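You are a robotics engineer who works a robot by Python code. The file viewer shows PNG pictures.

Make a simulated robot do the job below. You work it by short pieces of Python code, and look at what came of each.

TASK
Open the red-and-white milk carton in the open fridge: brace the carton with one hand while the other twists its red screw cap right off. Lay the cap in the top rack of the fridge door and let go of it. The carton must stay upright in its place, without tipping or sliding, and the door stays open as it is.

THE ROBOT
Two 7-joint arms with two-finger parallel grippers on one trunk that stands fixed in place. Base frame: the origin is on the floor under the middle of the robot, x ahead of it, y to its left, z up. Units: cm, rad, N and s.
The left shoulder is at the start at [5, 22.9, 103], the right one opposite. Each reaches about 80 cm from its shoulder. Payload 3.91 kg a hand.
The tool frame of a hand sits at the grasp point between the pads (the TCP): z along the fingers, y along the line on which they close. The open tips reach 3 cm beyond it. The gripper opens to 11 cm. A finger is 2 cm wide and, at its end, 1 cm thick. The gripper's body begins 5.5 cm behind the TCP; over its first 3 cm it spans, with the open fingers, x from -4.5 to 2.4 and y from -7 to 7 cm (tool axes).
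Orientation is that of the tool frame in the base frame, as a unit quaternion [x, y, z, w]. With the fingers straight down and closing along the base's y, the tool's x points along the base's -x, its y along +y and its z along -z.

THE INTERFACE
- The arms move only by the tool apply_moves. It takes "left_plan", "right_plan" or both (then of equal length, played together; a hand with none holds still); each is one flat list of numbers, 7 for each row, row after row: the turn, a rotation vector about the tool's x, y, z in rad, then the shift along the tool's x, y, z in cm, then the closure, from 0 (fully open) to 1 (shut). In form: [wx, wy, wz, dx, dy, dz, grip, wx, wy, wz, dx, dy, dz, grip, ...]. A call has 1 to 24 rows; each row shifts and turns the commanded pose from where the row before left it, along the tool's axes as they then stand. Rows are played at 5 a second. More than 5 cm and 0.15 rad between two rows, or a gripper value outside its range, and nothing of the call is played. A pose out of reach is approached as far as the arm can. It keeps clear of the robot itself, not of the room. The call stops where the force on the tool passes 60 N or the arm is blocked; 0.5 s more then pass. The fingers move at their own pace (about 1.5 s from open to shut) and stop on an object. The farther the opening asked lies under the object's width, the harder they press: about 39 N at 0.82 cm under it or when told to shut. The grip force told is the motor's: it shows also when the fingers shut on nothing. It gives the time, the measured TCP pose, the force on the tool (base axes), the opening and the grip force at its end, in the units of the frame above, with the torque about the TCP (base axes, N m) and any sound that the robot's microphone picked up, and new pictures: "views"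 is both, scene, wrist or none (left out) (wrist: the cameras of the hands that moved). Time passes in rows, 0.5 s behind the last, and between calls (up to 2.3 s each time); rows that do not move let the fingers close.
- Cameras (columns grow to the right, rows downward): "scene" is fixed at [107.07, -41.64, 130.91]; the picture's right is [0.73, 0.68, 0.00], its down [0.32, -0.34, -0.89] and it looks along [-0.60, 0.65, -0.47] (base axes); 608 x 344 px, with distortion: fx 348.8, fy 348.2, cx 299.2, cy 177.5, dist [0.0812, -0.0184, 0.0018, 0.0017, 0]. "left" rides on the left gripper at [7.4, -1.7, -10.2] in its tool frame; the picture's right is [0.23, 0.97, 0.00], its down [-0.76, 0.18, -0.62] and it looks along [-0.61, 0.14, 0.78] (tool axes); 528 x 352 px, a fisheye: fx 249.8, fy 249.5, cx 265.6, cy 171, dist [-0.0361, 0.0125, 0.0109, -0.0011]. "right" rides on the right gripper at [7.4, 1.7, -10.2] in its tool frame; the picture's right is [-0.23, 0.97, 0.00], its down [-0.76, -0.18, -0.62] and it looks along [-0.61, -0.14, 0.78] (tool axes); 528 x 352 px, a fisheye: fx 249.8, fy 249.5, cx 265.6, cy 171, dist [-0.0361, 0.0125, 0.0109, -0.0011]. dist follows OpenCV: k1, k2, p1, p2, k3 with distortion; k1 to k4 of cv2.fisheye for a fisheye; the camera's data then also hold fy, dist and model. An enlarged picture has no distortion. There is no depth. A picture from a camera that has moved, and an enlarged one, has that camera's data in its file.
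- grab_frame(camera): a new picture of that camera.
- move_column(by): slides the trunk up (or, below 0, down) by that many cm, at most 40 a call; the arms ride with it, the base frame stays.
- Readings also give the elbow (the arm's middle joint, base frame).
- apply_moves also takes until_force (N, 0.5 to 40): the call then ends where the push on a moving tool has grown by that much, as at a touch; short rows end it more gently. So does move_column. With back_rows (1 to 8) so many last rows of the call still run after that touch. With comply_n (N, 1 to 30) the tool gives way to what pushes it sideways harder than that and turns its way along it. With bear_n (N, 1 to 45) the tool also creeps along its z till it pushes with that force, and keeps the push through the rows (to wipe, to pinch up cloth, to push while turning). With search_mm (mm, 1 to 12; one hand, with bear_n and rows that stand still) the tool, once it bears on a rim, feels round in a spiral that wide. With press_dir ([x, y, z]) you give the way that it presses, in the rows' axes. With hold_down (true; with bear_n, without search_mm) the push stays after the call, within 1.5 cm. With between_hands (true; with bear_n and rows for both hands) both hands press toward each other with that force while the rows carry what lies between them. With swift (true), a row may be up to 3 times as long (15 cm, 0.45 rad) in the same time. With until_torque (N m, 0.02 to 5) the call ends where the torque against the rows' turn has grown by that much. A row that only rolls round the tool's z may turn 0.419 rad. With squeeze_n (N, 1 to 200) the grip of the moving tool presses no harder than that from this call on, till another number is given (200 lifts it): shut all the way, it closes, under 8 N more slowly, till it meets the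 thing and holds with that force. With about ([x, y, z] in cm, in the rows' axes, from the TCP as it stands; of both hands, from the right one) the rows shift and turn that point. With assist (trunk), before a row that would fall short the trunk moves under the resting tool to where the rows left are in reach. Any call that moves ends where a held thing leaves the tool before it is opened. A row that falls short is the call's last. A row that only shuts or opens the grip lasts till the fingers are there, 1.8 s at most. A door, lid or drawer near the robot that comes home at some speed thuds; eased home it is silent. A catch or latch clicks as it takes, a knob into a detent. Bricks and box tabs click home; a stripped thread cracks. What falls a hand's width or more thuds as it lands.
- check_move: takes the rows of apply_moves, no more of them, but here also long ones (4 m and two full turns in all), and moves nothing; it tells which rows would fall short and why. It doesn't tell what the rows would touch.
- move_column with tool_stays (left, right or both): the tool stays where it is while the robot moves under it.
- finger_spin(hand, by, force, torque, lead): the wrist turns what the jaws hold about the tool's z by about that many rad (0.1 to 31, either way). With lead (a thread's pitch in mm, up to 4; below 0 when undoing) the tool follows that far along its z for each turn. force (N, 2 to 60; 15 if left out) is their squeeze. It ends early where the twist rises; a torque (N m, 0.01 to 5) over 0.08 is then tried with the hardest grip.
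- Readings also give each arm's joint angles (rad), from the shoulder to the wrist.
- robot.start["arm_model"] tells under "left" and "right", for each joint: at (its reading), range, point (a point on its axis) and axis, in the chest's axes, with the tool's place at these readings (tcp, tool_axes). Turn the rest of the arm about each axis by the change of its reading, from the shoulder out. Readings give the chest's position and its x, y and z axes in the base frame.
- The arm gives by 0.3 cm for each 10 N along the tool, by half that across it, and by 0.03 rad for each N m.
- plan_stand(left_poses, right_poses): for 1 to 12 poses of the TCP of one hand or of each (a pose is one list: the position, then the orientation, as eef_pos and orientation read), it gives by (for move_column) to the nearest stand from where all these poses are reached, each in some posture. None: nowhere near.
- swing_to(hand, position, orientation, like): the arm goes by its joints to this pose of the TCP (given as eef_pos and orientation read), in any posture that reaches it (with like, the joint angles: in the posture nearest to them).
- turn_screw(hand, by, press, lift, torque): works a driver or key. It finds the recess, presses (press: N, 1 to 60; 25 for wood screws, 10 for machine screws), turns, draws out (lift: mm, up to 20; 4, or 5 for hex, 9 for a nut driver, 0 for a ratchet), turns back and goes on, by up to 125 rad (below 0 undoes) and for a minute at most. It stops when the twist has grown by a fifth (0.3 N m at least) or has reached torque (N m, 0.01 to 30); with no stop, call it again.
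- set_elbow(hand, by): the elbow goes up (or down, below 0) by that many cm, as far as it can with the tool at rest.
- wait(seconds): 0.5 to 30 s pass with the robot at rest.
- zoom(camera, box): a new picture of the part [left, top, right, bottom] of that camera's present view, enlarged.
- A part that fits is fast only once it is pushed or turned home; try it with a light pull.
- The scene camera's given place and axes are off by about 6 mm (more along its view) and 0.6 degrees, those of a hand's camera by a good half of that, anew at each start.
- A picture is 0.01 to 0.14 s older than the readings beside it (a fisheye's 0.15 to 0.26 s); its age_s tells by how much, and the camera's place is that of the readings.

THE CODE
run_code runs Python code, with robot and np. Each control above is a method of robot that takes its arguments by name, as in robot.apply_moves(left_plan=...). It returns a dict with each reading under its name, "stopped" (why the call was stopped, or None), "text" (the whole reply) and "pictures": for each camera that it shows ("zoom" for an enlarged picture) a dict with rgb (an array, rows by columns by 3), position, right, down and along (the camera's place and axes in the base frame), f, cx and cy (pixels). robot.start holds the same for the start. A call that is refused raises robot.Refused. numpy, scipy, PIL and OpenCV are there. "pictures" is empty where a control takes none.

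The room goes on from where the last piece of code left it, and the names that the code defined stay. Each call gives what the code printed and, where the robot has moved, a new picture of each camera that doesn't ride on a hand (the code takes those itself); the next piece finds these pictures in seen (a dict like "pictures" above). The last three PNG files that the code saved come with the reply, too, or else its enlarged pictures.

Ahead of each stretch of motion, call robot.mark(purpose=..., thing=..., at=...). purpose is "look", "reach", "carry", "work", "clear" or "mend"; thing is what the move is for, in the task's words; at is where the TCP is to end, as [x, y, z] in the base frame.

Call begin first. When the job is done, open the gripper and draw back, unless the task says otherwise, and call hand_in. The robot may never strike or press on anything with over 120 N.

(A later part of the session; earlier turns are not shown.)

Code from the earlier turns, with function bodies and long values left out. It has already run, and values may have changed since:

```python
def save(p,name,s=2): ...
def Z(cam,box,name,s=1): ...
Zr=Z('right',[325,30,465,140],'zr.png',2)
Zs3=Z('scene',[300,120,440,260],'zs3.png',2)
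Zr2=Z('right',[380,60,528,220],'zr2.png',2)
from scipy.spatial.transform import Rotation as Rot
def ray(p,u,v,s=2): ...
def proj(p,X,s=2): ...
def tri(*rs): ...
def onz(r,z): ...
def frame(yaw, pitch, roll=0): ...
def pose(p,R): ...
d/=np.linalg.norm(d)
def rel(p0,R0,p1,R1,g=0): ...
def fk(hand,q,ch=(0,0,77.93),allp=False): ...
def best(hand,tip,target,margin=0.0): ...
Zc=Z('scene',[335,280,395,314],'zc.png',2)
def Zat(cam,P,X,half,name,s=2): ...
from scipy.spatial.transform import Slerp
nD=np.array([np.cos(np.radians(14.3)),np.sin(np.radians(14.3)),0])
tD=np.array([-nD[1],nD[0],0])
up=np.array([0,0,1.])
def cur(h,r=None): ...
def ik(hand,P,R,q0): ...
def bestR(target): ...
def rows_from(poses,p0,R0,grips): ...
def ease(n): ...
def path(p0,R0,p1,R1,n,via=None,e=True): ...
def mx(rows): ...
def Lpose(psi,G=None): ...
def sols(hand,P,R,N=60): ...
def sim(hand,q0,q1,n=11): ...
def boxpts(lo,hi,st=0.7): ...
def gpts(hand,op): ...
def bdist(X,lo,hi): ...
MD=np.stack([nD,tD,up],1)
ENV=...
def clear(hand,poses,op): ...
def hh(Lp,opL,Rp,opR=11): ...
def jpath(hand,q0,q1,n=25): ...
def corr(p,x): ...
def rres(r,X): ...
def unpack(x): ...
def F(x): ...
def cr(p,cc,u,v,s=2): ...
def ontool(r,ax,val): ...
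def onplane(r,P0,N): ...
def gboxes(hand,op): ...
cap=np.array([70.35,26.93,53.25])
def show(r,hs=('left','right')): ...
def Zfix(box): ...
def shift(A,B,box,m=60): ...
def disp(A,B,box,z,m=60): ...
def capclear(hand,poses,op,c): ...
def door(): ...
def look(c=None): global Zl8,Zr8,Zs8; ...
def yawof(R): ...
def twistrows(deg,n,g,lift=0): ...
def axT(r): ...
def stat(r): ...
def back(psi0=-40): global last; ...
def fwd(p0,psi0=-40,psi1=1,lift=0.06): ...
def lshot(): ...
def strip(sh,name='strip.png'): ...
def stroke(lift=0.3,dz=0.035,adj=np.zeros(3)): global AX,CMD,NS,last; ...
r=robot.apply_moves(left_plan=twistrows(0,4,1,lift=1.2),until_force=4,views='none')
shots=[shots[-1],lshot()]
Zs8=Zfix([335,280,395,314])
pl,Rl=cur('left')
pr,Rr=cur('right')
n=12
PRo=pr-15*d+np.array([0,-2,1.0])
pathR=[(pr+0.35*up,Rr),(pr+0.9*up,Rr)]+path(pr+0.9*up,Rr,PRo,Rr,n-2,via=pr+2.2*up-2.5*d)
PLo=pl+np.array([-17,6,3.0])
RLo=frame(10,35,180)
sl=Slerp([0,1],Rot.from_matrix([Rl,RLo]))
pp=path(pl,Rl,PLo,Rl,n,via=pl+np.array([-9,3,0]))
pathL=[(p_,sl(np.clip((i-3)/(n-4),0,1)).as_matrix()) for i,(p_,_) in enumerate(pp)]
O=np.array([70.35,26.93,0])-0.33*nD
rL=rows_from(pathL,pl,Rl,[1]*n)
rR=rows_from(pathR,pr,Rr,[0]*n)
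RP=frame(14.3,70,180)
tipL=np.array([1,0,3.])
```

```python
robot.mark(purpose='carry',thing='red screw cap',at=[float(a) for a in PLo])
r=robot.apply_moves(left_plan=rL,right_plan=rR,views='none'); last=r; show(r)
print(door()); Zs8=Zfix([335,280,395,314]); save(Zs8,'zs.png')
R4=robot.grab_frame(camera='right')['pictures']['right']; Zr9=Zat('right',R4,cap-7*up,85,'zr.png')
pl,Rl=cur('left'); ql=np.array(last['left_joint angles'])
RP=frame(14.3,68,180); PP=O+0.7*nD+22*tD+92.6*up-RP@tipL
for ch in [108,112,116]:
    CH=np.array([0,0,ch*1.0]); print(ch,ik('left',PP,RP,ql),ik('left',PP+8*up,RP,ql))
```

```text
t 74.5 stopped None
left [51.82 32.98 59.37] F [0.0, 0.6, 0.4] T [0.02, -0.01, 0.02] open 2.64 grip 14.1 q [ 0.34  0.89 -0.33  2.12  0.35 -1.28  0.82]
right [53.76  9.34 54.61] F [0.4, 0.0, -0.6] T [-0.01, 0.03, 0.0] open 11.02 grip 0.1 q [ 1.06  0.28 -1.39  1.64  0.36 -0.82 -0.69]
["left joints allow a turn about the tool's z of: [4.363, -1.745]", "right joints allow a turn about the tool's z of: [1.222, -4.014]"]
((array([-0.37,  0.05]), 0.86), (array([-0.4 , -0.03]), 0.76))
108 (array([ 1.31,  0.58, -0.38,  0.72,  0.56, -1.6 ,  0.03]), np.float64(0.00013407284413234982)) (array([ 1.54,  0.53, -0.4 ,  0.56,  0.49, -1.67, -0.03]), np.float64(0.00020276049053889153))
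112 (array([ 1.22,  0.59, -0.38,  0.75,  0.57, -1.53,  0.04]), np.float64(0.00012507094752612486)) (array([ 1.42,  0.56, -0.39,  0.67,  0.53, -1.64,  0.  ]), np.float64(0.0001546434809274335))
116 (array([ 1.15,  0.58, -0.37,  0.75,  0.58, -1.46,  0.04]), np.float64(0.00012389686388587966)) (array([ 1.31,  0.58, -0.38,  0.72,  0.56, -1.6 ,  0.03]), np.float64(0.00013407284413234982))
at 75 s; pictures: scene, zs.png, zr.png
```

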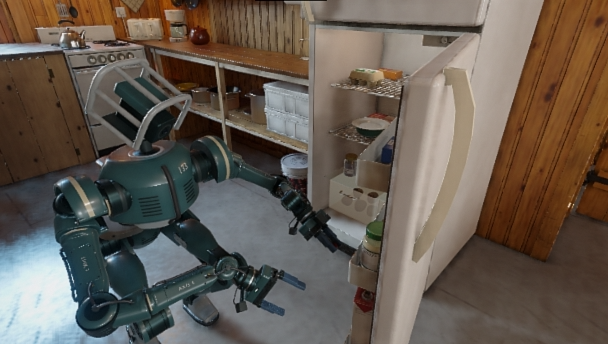

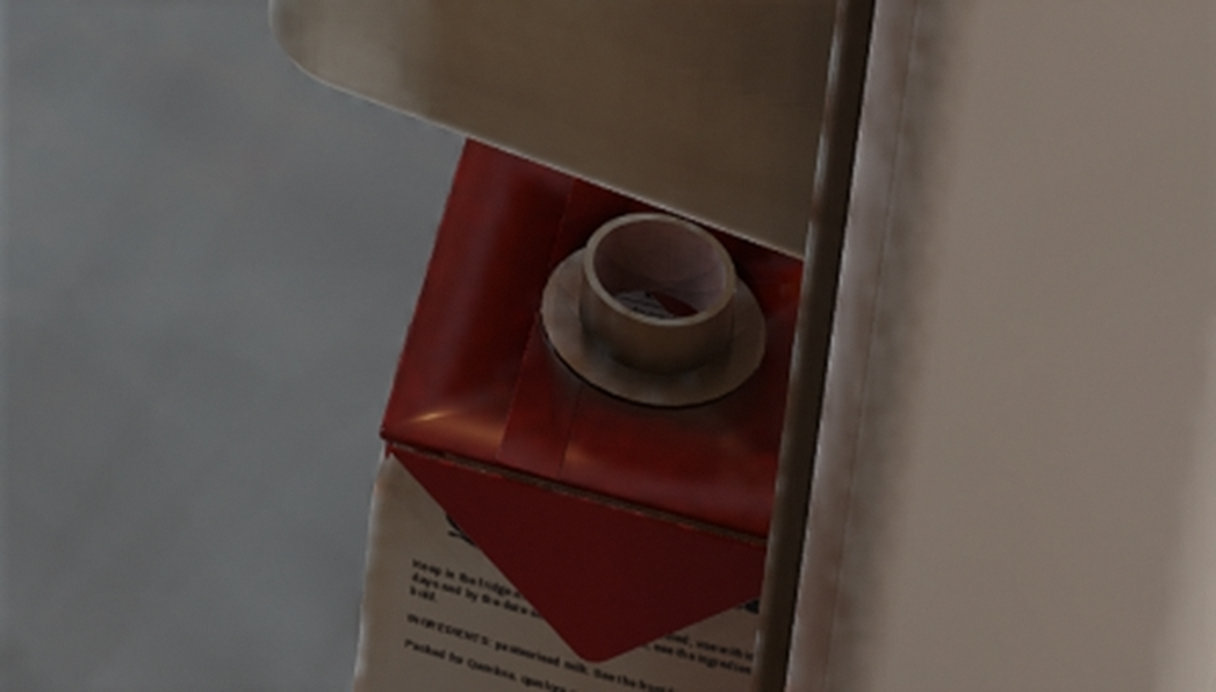

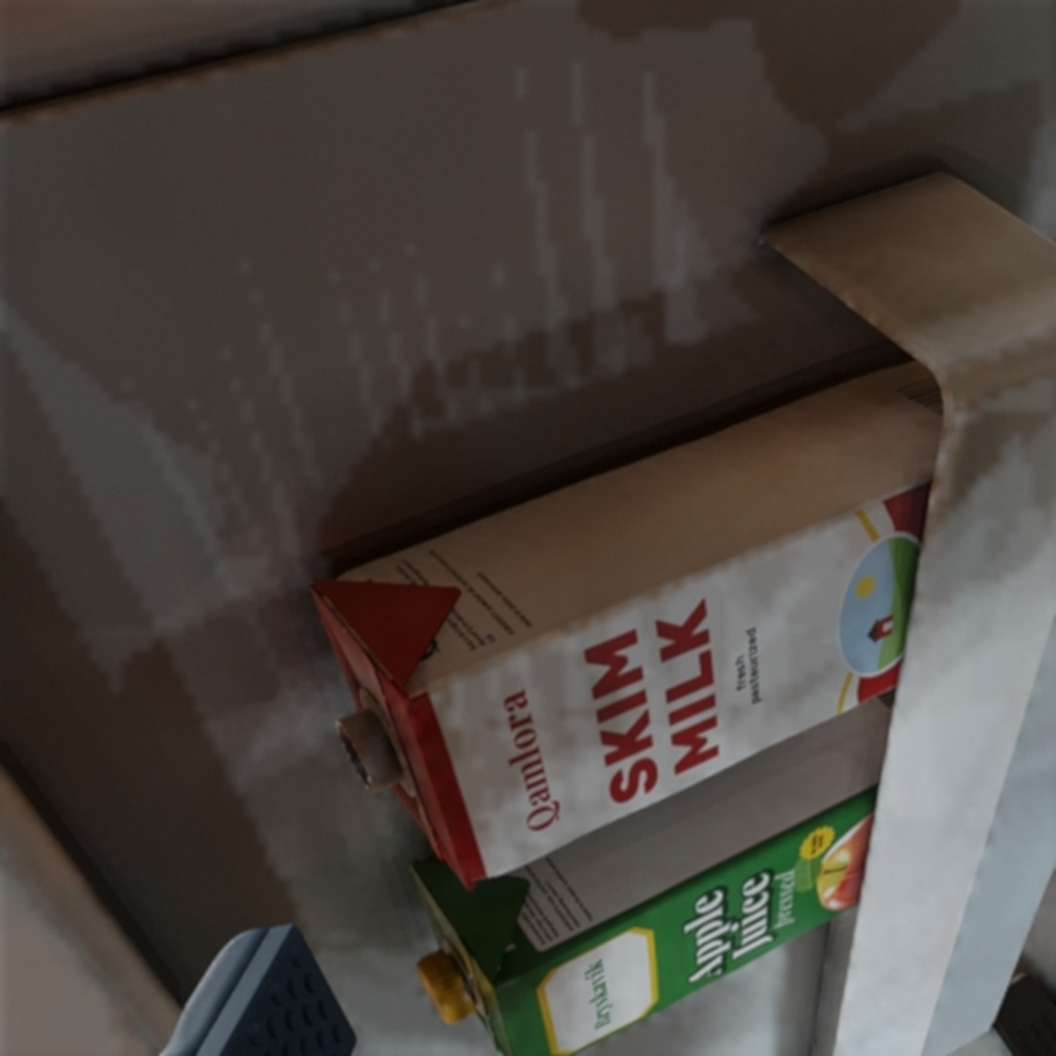

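```python
a=onz(cr(Zs8,'s',382,433),52.4); b=onz(cr(Zs8,'s',768,536),52.4); print('side edge yaw',np.degrees(np.arctan2(*(b-a)[1::-1])),'neck',(onz(cr(Zs8,'s',654,326),52.6)-onz(cr(Zc,'s',666,352),52.6))@MD)
print(clear('left',[(pl+up*z,Rl) for z in range(0,38,2)],2.65))
robot.mark(purpose='carry',thing='red screw cap',at=[float(a) for a in pl+35*up])
r=robot.move_column(by=35.0); last=r; show(r); print(r['chest position'])
L5=robot.grab_frame(camera='left')['pictures']['left']; save(L5,'l.png')
R5=robot.grab_frame(camera='right')['pictures']['right']; save(R5,'r.png')
```

```text
side edge yaw 22.92201532511395 neck [-0.31  0.39  0.  ]
{'lowrack': 22.1, 'midrack': 9.2, 'midstuff': 9.6, 'toprack': 8.9, 'door': 17.6, 'milk': 12.6, 'juice': 11.4, 'juicecap': 12.3}
t 79.6 stopped None
left [51.88 32.94 94.39] F [-0.6, 0.2, 0.2] T [-0.02, 0.0, 0.0] open 2.64 grip 14.2 q [ 0.34  0.9  -0.34  2.12  0.35 -1.28  0.83]
right [53.82  9.43 89.57] F [-0.3, 0.6, -0.6] T [0.02, 0.02, 0.0] open 11.02 grip 0.1 q [ 1.06  0.28 -1.4   1.64  0.36 -0.82 -0.69]
[-0.03, 0.04, 113.15]
at 80 s; pictures: scene, l.png, r.png
```

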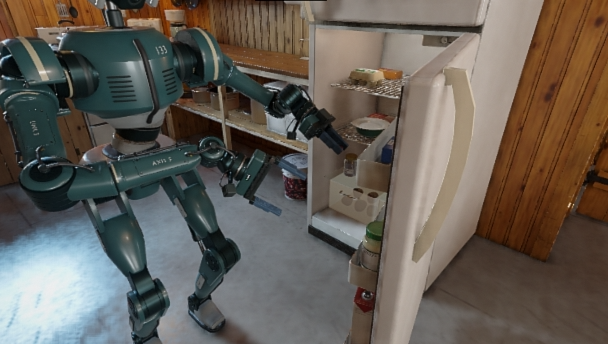

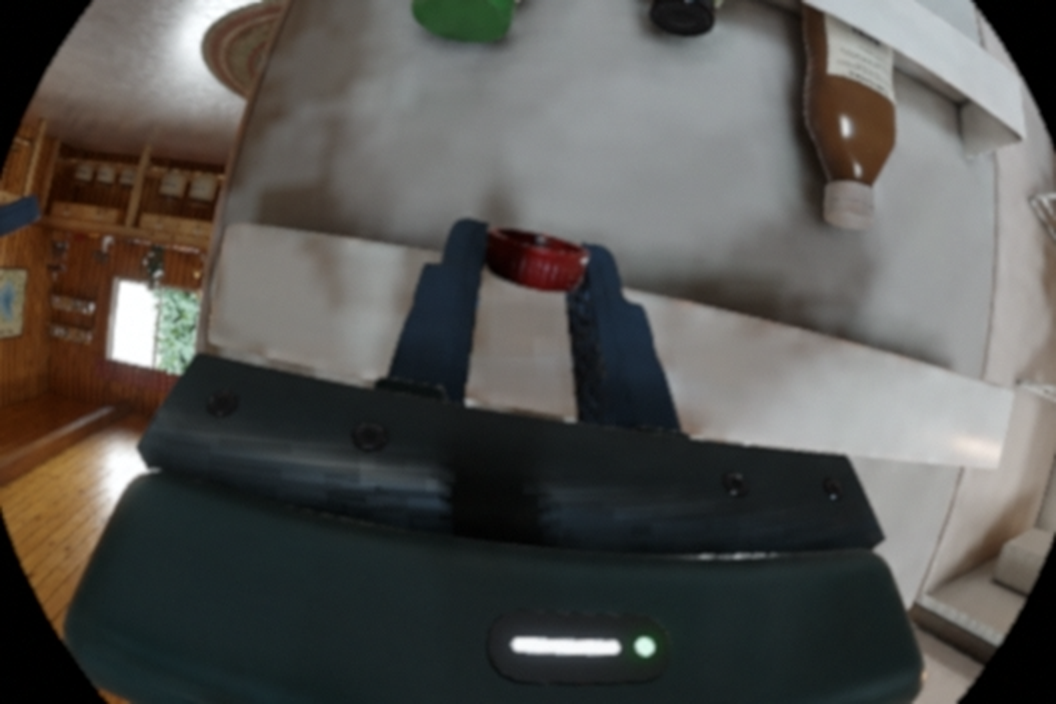

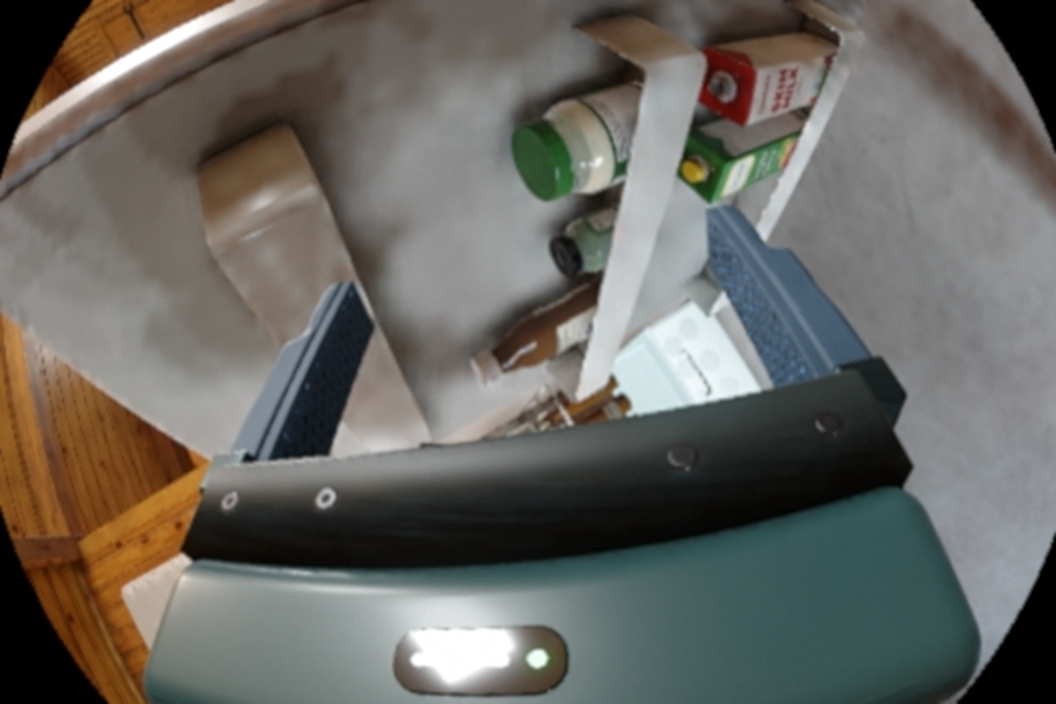

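```python
CH=np.array([0,0,113.05])
for uv in [(232,226),(212,348),(700,304),(1014,390),(997,467),(760,446)]: print(uv,(onplane(cr(L5,'l',*uv),O-3.75*nD,nD)-O)@MD)
print('back top',(tri(cr(R5,'r',198,168),cr(Zs3,'s',724,224))[0]-O)@MD)
ENV.pop('toprack'); ENV.update({'topfront':((-4.0,-7.9,92),(-3.3,53.5,99.3)),'topfloor':((-4,-7.9,92),(4.9,53.5,92.6)),'butter':((-2.5,2,92),(4.2,15.5,99))})
pl,Rl=cur('left')
PP=O+0.7*nD+22.5*tD+92.6*up-RP@tipL
PH=PP+10*up-0.8*nD
n=12; pathL=path(pl,Rl,PH,RP,n,via=PH-11*nD-5*tD+2.5*up)
rL=rows_from(pathL,pl,Rl,[1]*n); print(mx(rL),clear('left',pathL,2.65),clear('left',[(PP,RP)],3.8))
ck=robot.check_move(left_plan=rL+rows_from([(PP,RP)],PH,RP,[1]))['text']; print(ck)
```

```text
(232, 226) [-3.75 -6.65 92.01]
(212, 348) [-3.75 -6.65 99.18]
(700, 304) [-3.75 20.19 91.62]
(1014, 390) [-3.75 53.71 91.61]
(997, 467) [-3.75 53.73 98.51]
(760, 446) [-3.75 25.98 98.88]
back top [ 4.19 -7.27 98.89]
(np.float64(0.06), np.float64(2.5)) {'lowrack': 56.9, 'midrack': 25.8, 'midstuff': 11.4, 'door': 2.9, 'milk': 42.6, 'juice': 42.2, 'juicecap': 41.2, 'topfront': 3.7, 'topfloor': 8.6, 'butter': 4.9} {'lowrack': 55.6, 'midrack': 23.3, 'midstuff': 4.6, 'door': 2.1, 'milk': 43.4, 'juice': 40.5, 'juicecap': 39.3, 'topfront': 0.7, 'topfloor': 0.0, 'butter': 2.0}
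every row is in reach
at 80 s; pictures: scene
```

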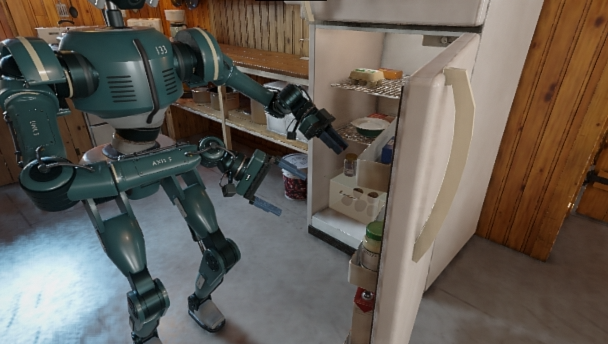

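```python
robot.mark(purpose='carry',thing='red screw cap',at=[float(a) for a in PH])
r=robot.apply_moves(left_plan=rL,views='none'); last=r; show(r,['left'])
print(door())
L6=robot.grab_frame(camera='left')['pictures']['left']; save(L6,'l.png')
Zs9=Z('scene',[330,60,440,180],'zs.png',2)
```

```text
t 82.4 stopped None
left [ 64.21  48.67 105.73] F [-0.3, -0.6, -0.2] T [0.01, 0.03, -0.01] open 2.64 grip 13.6 q [ 1.43  0.64 -0.55  0.73  0.69 -1.66  0.06]
["left joints allow a turn about the tool's z of: [3.142, -3.142]"]
((array([-0.37,  0.05]), 0.88), (array([-0.4 , -0.03]), 0.76))
zs.png (346, 608, 3) {'position': array([107.07, -41.64, 130.91]), 'right': array([0.73, 0.68, 0.  ]), 'down': array([ 0.32, -0.34, -0.89]), 'along': array([-0.6 ,  0.65, -0.47]), 'f': 1010.4, 'cx': 58.8, 'cy': 338.2, 'age_s': 0.093}
at 82 s; pictures: scene, l.png, zs.png
```

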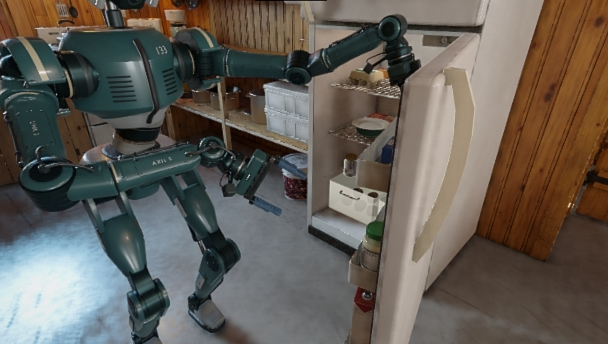

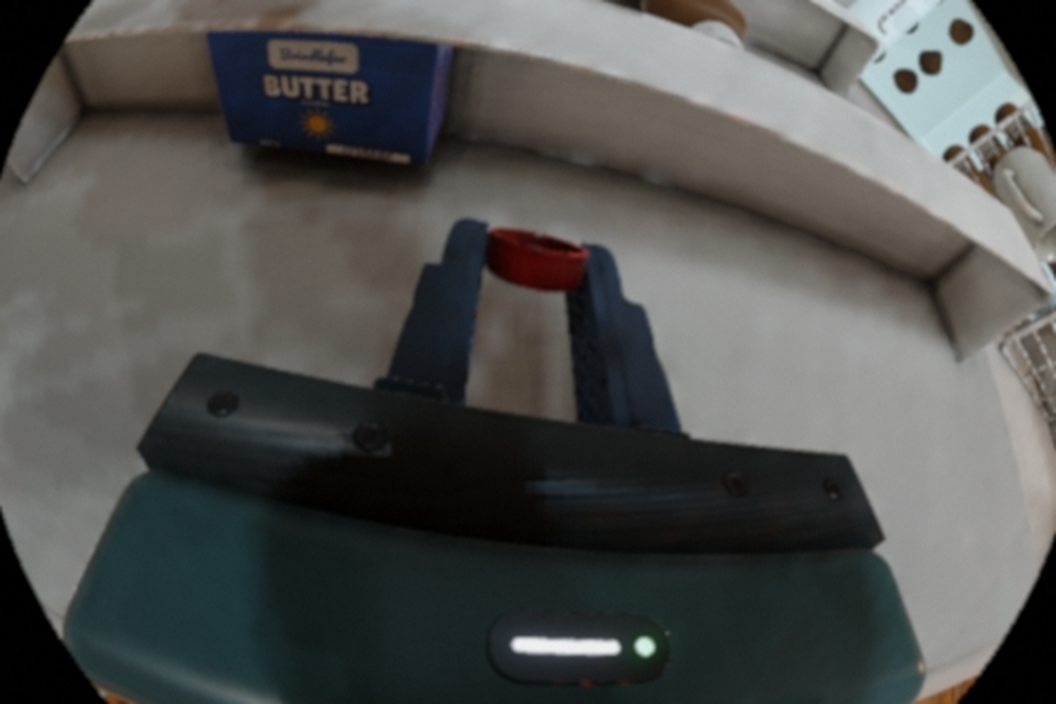

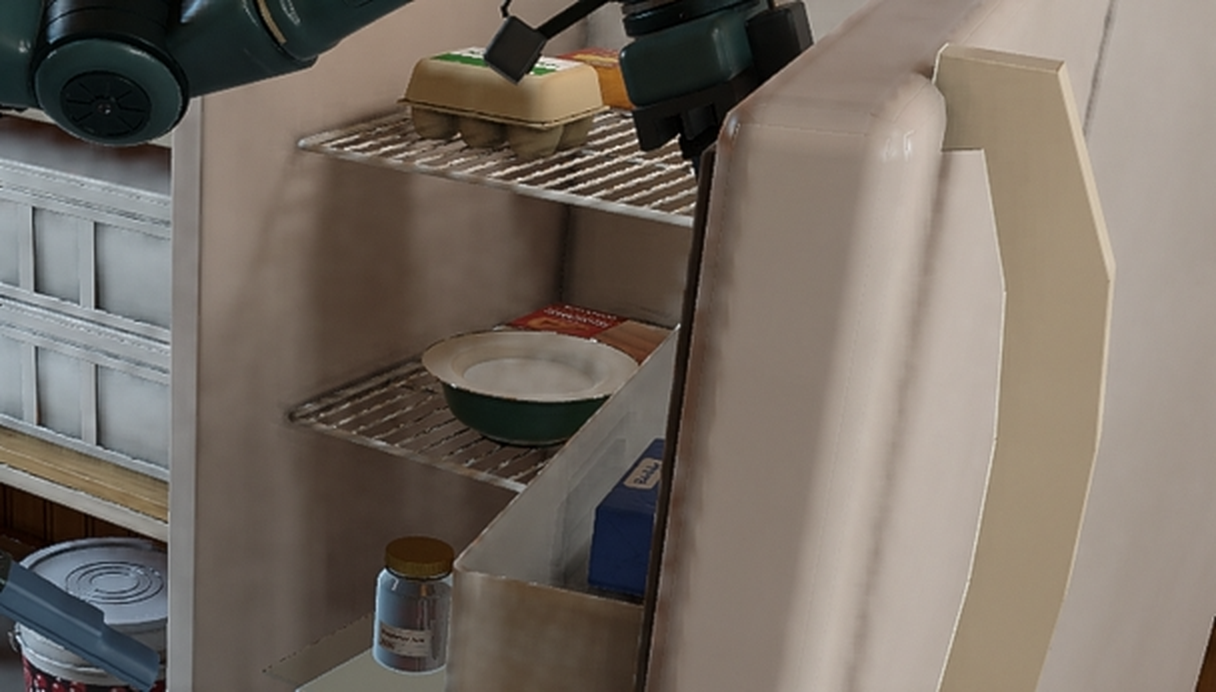

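```python
for nm,uv,z in [('front top',(540,65),98.95),('front top',(700,115),98.95),('front top',(400,37),98.95),('floor/back',(560,158),92.3),('floor/back',(750,214),92.3),('butter top far back',(424,165),96.3),('butter top far back',(424,165),97.5),('butter bottom far back',(446,128),92.3)]:
    print(nm,(onz(cr(L6,'l',*uv),z)-O)@MD)
print('far top corner',(tri(cr(L6,'l',1053,297),cr(L5,'l',997,467))[0]-O)@MD)
print('near top corner',(tri(cr(L6,'l',62,44),cr(L5,'l',210,346))[0]-O)@MD)
print('near back top',(tri(cr(L6,'l',24,183),cr(R5,'r',198,168))[0]-O)@MD)
pl,Rl=cur('left'); print((pl+Rl@tipL-O)@MD)
```

```text
front top [-3.8  21.81 98.95]
front top [-3.68 27.15 98.95]
front top [-3.95 17.44 98.95]
floor/back [ 4.85 24.35 92.3 ]
floor/back [ 4.88 35.79 92.3 ]
butter top far back [ 3.64 18.1  96.3 ]
butter top far back [ 2.57 18.32 97.5 ]
butter bottom far back [ 4.4  18.32 92.3 ]
far top corner [-3.79 54.   98.63]
near top corner [-3.43 -4.13 97.16]
near back top [ 5.01 -6.87 99.  ]
[ -0.06  22.58 102.57]
at 82 s; pictures: none, as the robot has not moved
```

```python
ENV['butter']=((-2.5,2,92),(4.5,18.5,97)); ENV['topfront']=((-4.0,-7.9,92),(-3.3,53.5,99.0))
RP=frame(14.3,70,180); PP=O+0.7*nD+24.6*tD+93.4*up-RP@tipL
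pathL=path(pl,Rl,PP,RP,7,via=PP+6*up); rL=rows_from(pathL,pl,Rl,[1]*7)
print(mx(rL),clear('left',pathL,2.65),clear('left',[(PP-1.2*up,RP)],3.8))
dn=[float(a) for a in (list(np.zeros(3))+list(RP.T@(-0.2*up))+[1])*8]
ck=robot.check_move(left_plan=rL+dn)['text']; print(ck)
if 'every row' in ck:
    robot.mark(purpose='carry',thing='red screw cap',at=[float(a) for a in PP-1.0*up])
    r=robot.apply_moves(left_plan=rL+dn,until_force=2.5,views='none'); last=r; show(r,['left'])
    pl,Rl=cur('left'); print((pl+Rl@tipL-O)@MD,door())
    L7=robot.grab_frame(camera='left')['pictures']['left']; save(L7,'l.png')
```

```text
(np.float64(0.006), np.float64(1.73)) {'lowrack': 56.4, 'midrack': 24.1, 'midstuff': 5.4, 'door': 1.7, 'milk': 45.2, 'juice': 41.7, 'juicecap': 40.6, 'topfront': 1.9, 'topfloor': 0.8, 'butter': 3.2} {'lowrack': 55.2, 'midrack': 22.9, 'midstuff': 4.2, 'door': 1.7, 'milk': 43.9, 'juice': 40.4, 'juicecap': 39.3, 'topfront': 0.7, 'topfloor': -0.2, 'butter': 2.6}
every row is in reach
t 88.1 stopped stopped in row 14 (left hand): the force on the tool changed by as much as was asked; the commanded pose now lies on the row's line, as far along as the tool got
left [64.47 50.79 95.52] F [-0.9, 0.4, 0.8] T [-0.01, -0.01, -0.02] open 2.64 grip 14.1 q [ 1.28  0.63 -0.52  0.62  0.7  -1.47 -0.01]
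["left joints allow a turn about the tool's z of: [2.967, -3.142]", "stopped in row 14 (left hand): the force on the tool changed by as much as was asked; the commanded pose now lies on the row's line, as far along as the tool got"]
[ 0.62 24.58 92.36] ((array([-0.38,  0.04]), 0.87), (array([-0.42, -0.05]), 0.78))
at 88 s; pictures: scene, l.png
```

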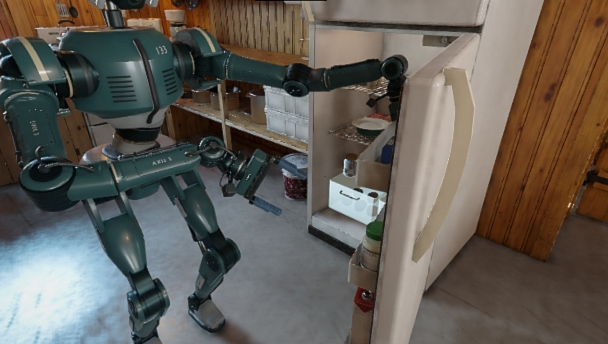

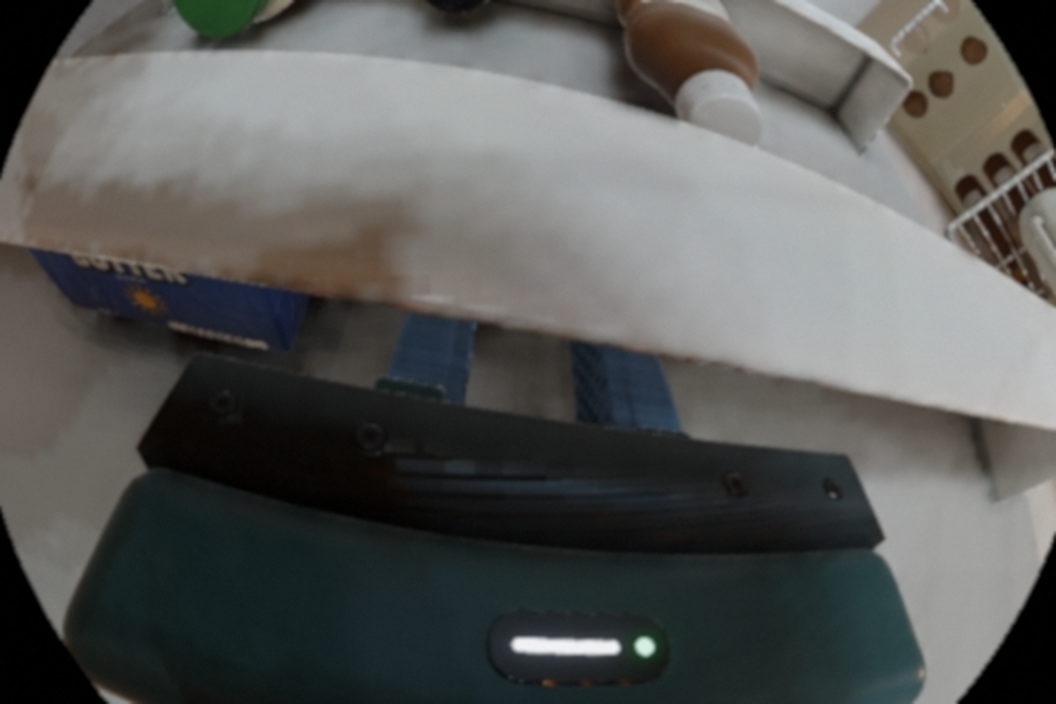

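```python
PU=pl+15*up
ps=[(pl,Rl)]+path(pl,Rl,PU,Rl,8); ps=[(pl+0.1*up,Rl)]+ps
rL=[0,0,0,0,0,0,0.62]+rows_from(path(pl,Rl,PU,Rl,8),pl,Rl,[0.62]*8)
ck=robot.check_move(left_plan=rL)['text']; print(ck,mx(rL))
if 'every row' in ck:
    robot.mark(purpose='clear',thing='red screw cap',at=[float(a) for a in PU])
    r=robot.apply_moves(left_plan=rL,views='none'); last=r; show(r,['left']); print(door())
    L8=robot.grab_frame(camera='left')['pictures']['left']; save(L8,'l.png')
    Zl9=Zat('left',L8,O+24.6*tD+93*up,55,'zl.png')
```

```text
every row is in reach (np.float64(0.0), np.float64(2.31))
t 90.7 stopped None
left [ 64.12  50.84 110.55] F [-0.3, 0.7, 0.0] T [0.01, 0.0, -0.04] open 4.22 grip 0.1 q [ 1.8   0.5  -0.78  0.15  0.74 -1.54 -0.15]
["left joints allow a turn about the tool's z of: [0.0, 0.0]"]
((array([-0.38,  0.04]), 0.87), (array([-0.42, -0.05]), 0.78))
at 91 s; pictures: scene, l.png, zl.png
```

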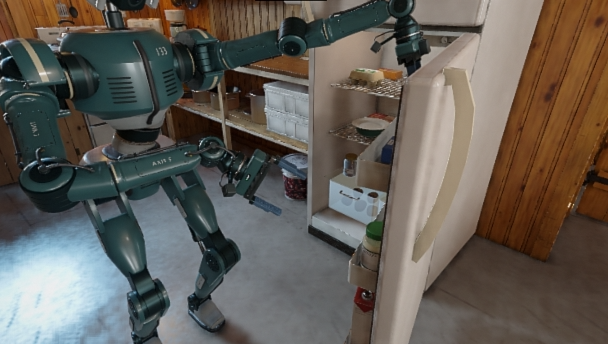

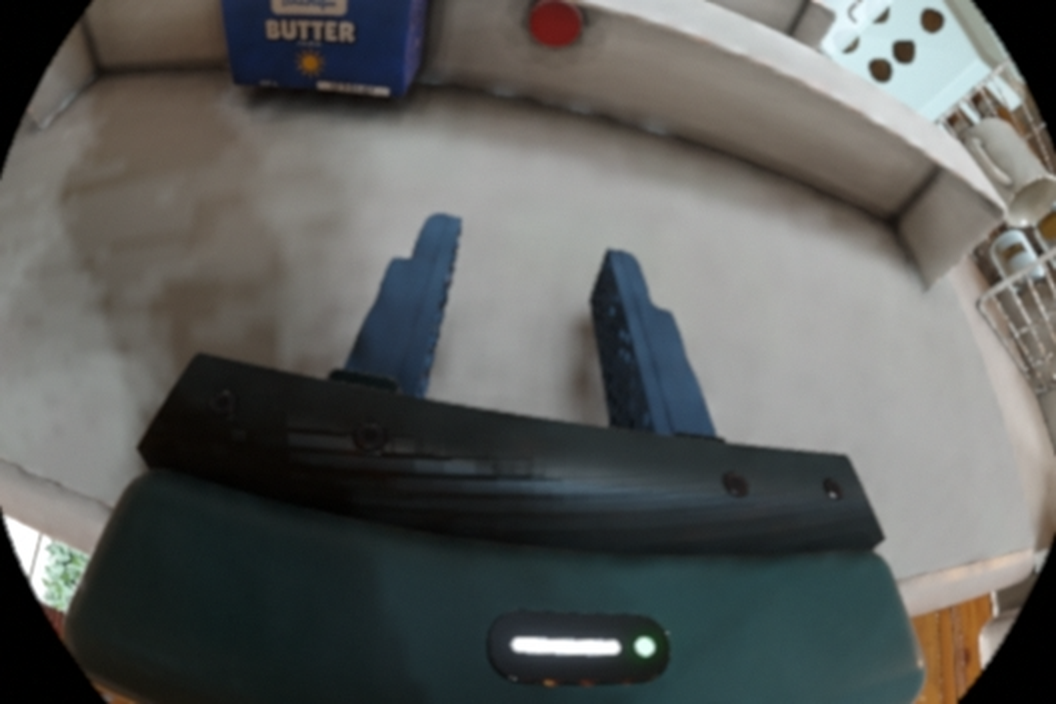

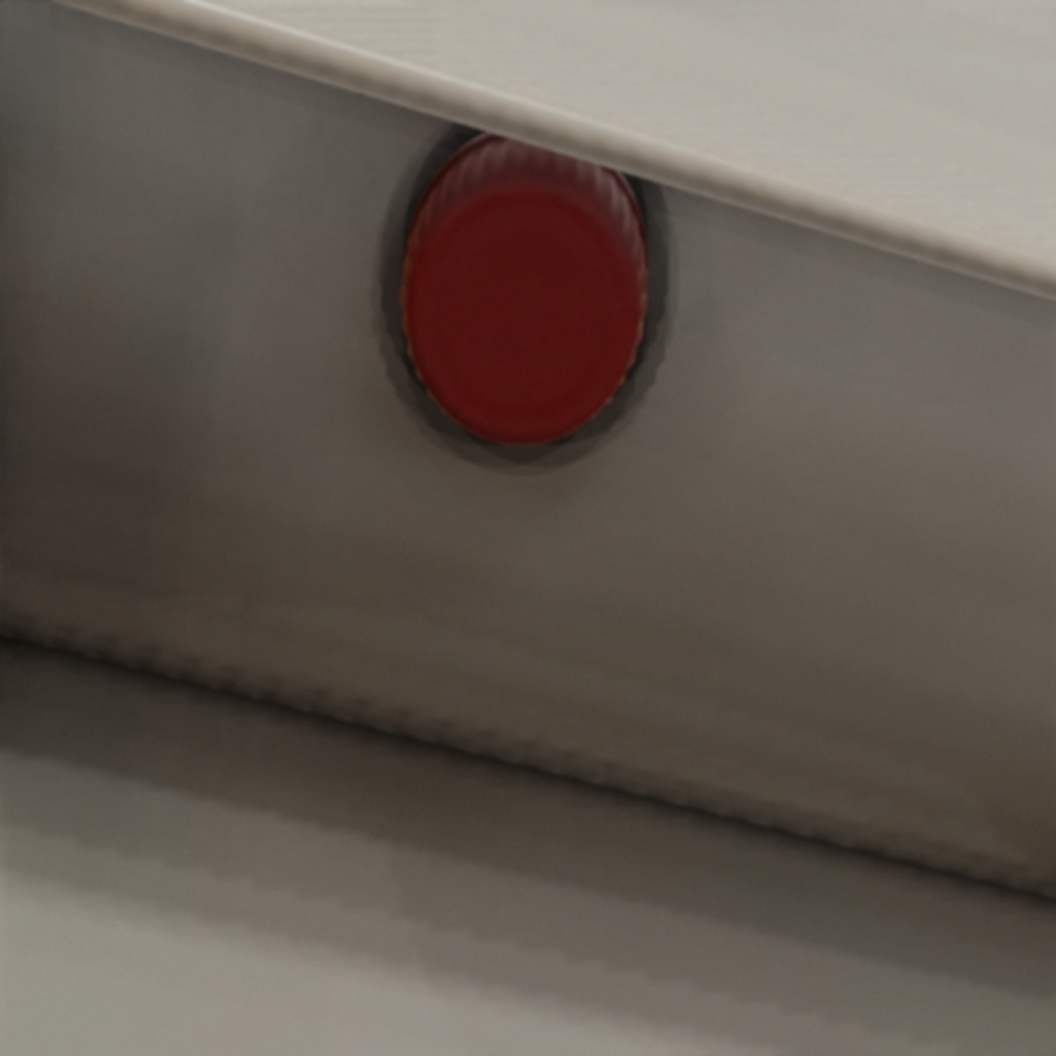

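```python
pl,Rl=cur('left'); PE=pl-16*nD-7*tD
ps=path(pl,Rl,PE,Rl,7); rL=rows_from(ps,pl,Rl,np.linspace(0.55,0,7))
ck=robot.check_move(left_plan=rL)['text']; print(ck,mx(rL),clear('left',ps,11))
if 'every row' in ck:
    robot.mark(purpose='clear',thing='fridge door',at=[float(a) for a in PE])
    r=robot.apply_moves(left_plan=rL,views='none'); last=r; show(r); print(door())
    Zs8=Zfix([320,240,420,344]); save(Zs8,'zs.png')
    R6=robot.grab_frame(camera='right')['pictures']['right']; Zr9=Zat('right',R6,cap+[0,6,2],75,'zr.png')
    L9=robot.grab_frame(camera='left')['pictures']['left']; save(L9,'l.png')
```

```text
every row is in reach (np.float64(0.0), np.float64(3.11)) {'lowrack': 70.4, 'midrack': 38.1, 'midstuff': 19.4, 'door': 3.7, 'milk': 56.4, 'juice': 55.1, 'juicecap': 53.7, 'topfront': 8.4, 'topfloor': 14.8, 'butter': 10.4}
t 92.7 stopped None
left [ 50.54  40.02 110.67] F [0.1, 0.1, -0.4] T [-0.01, 0.03, -0.02] open 10.98 grip 0.0 q [ 1.41  1.05 -0.83  1.62  1.25 -1.91  0.65]
right [53.71  9.31 89.47] F [0.5, -0.1, 0.3] T [-0.01, 0.0, -0.04] open 11.02 grip 0.1 q [ 1.07  0.28 -1.4   1.64  0.36 -0.82 -0.69]
["left joints allow a turn about the tool's z of: [3.665, -2.269]"]
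((array([-0.38,  0.04]), 0.87), (array([-0.42, -0.06]), 0.78))
at 93 s; pictures: scene, zs.png, zr.png, l.png
```

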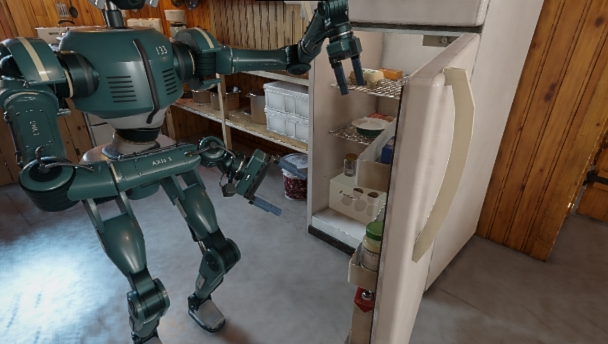

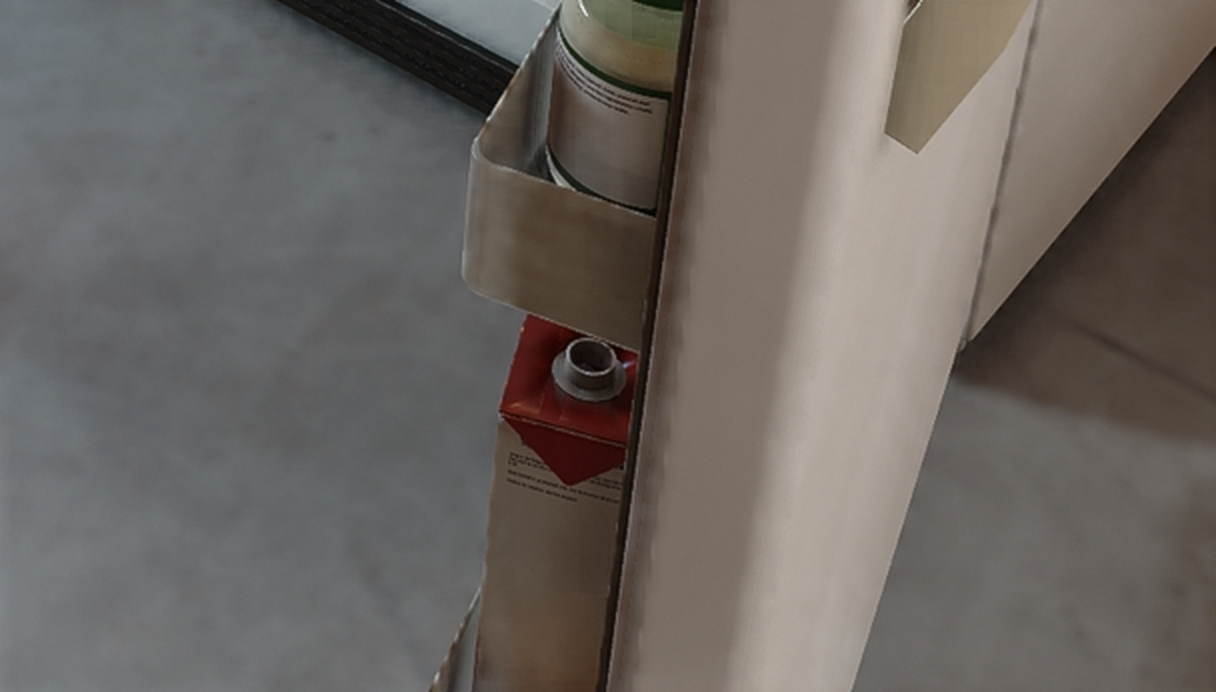

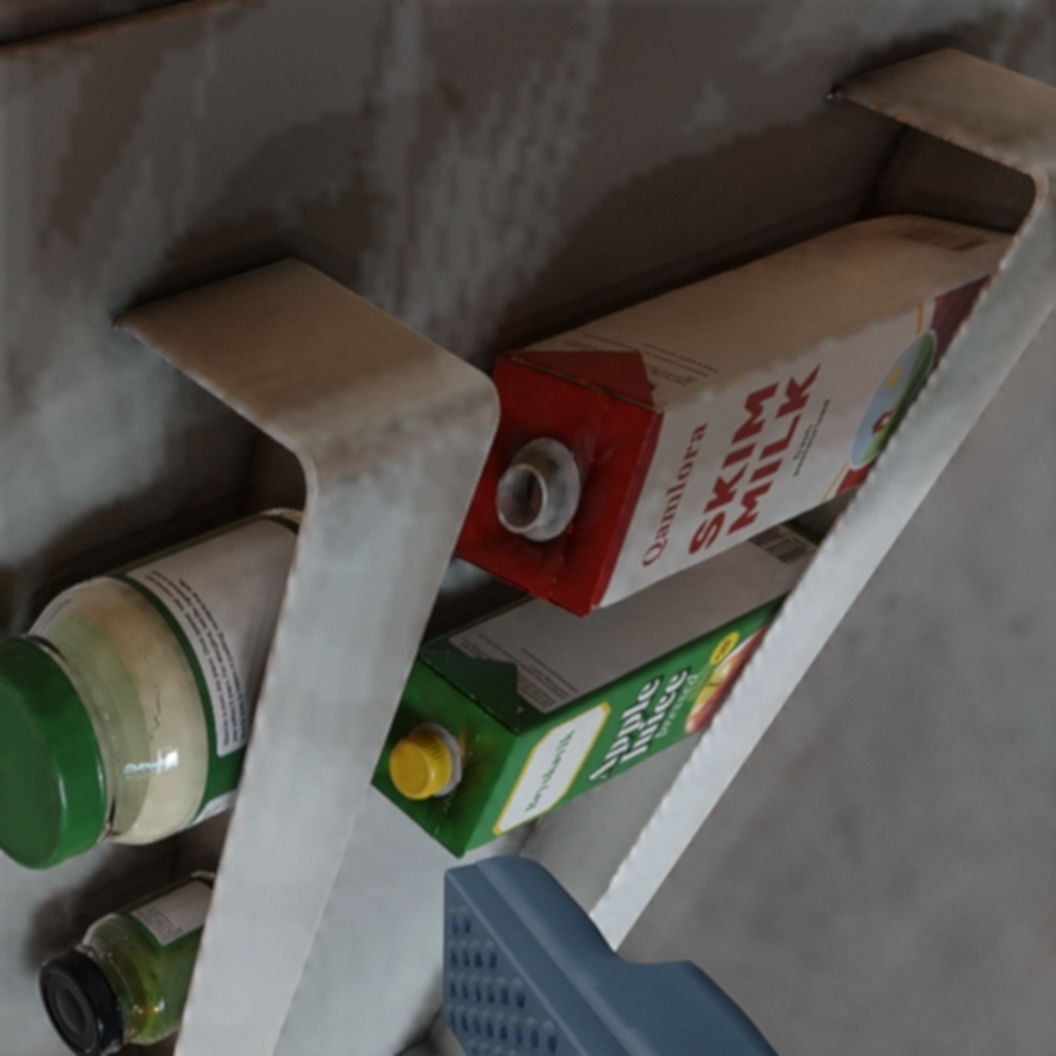

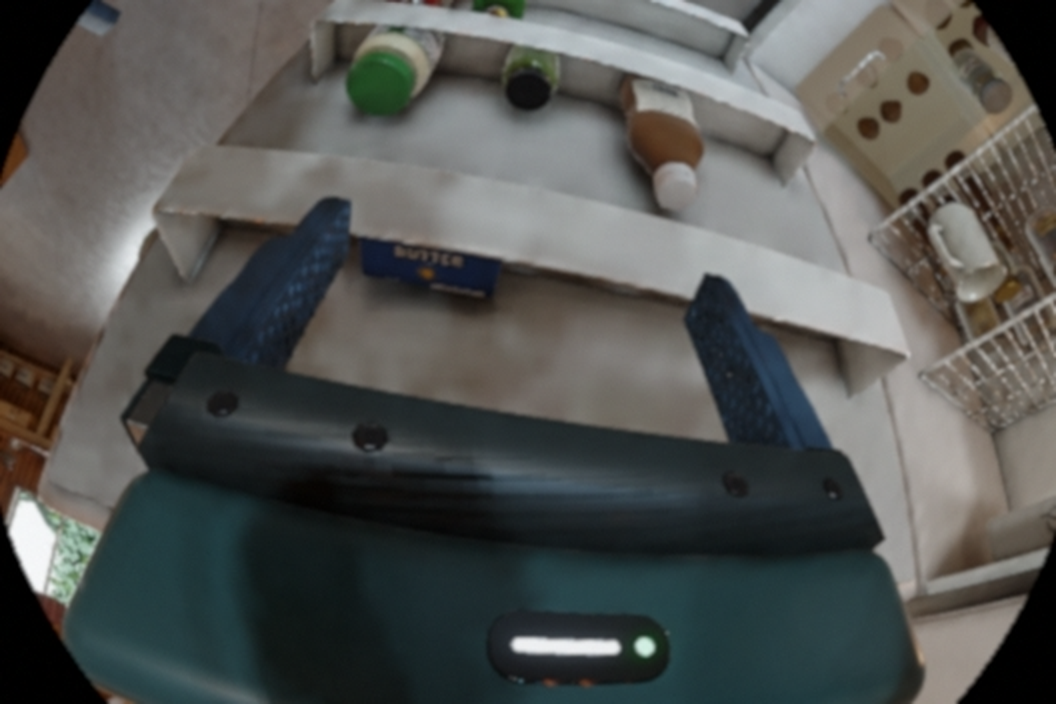

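Request:
hand_in()

```text
Handed in.
```

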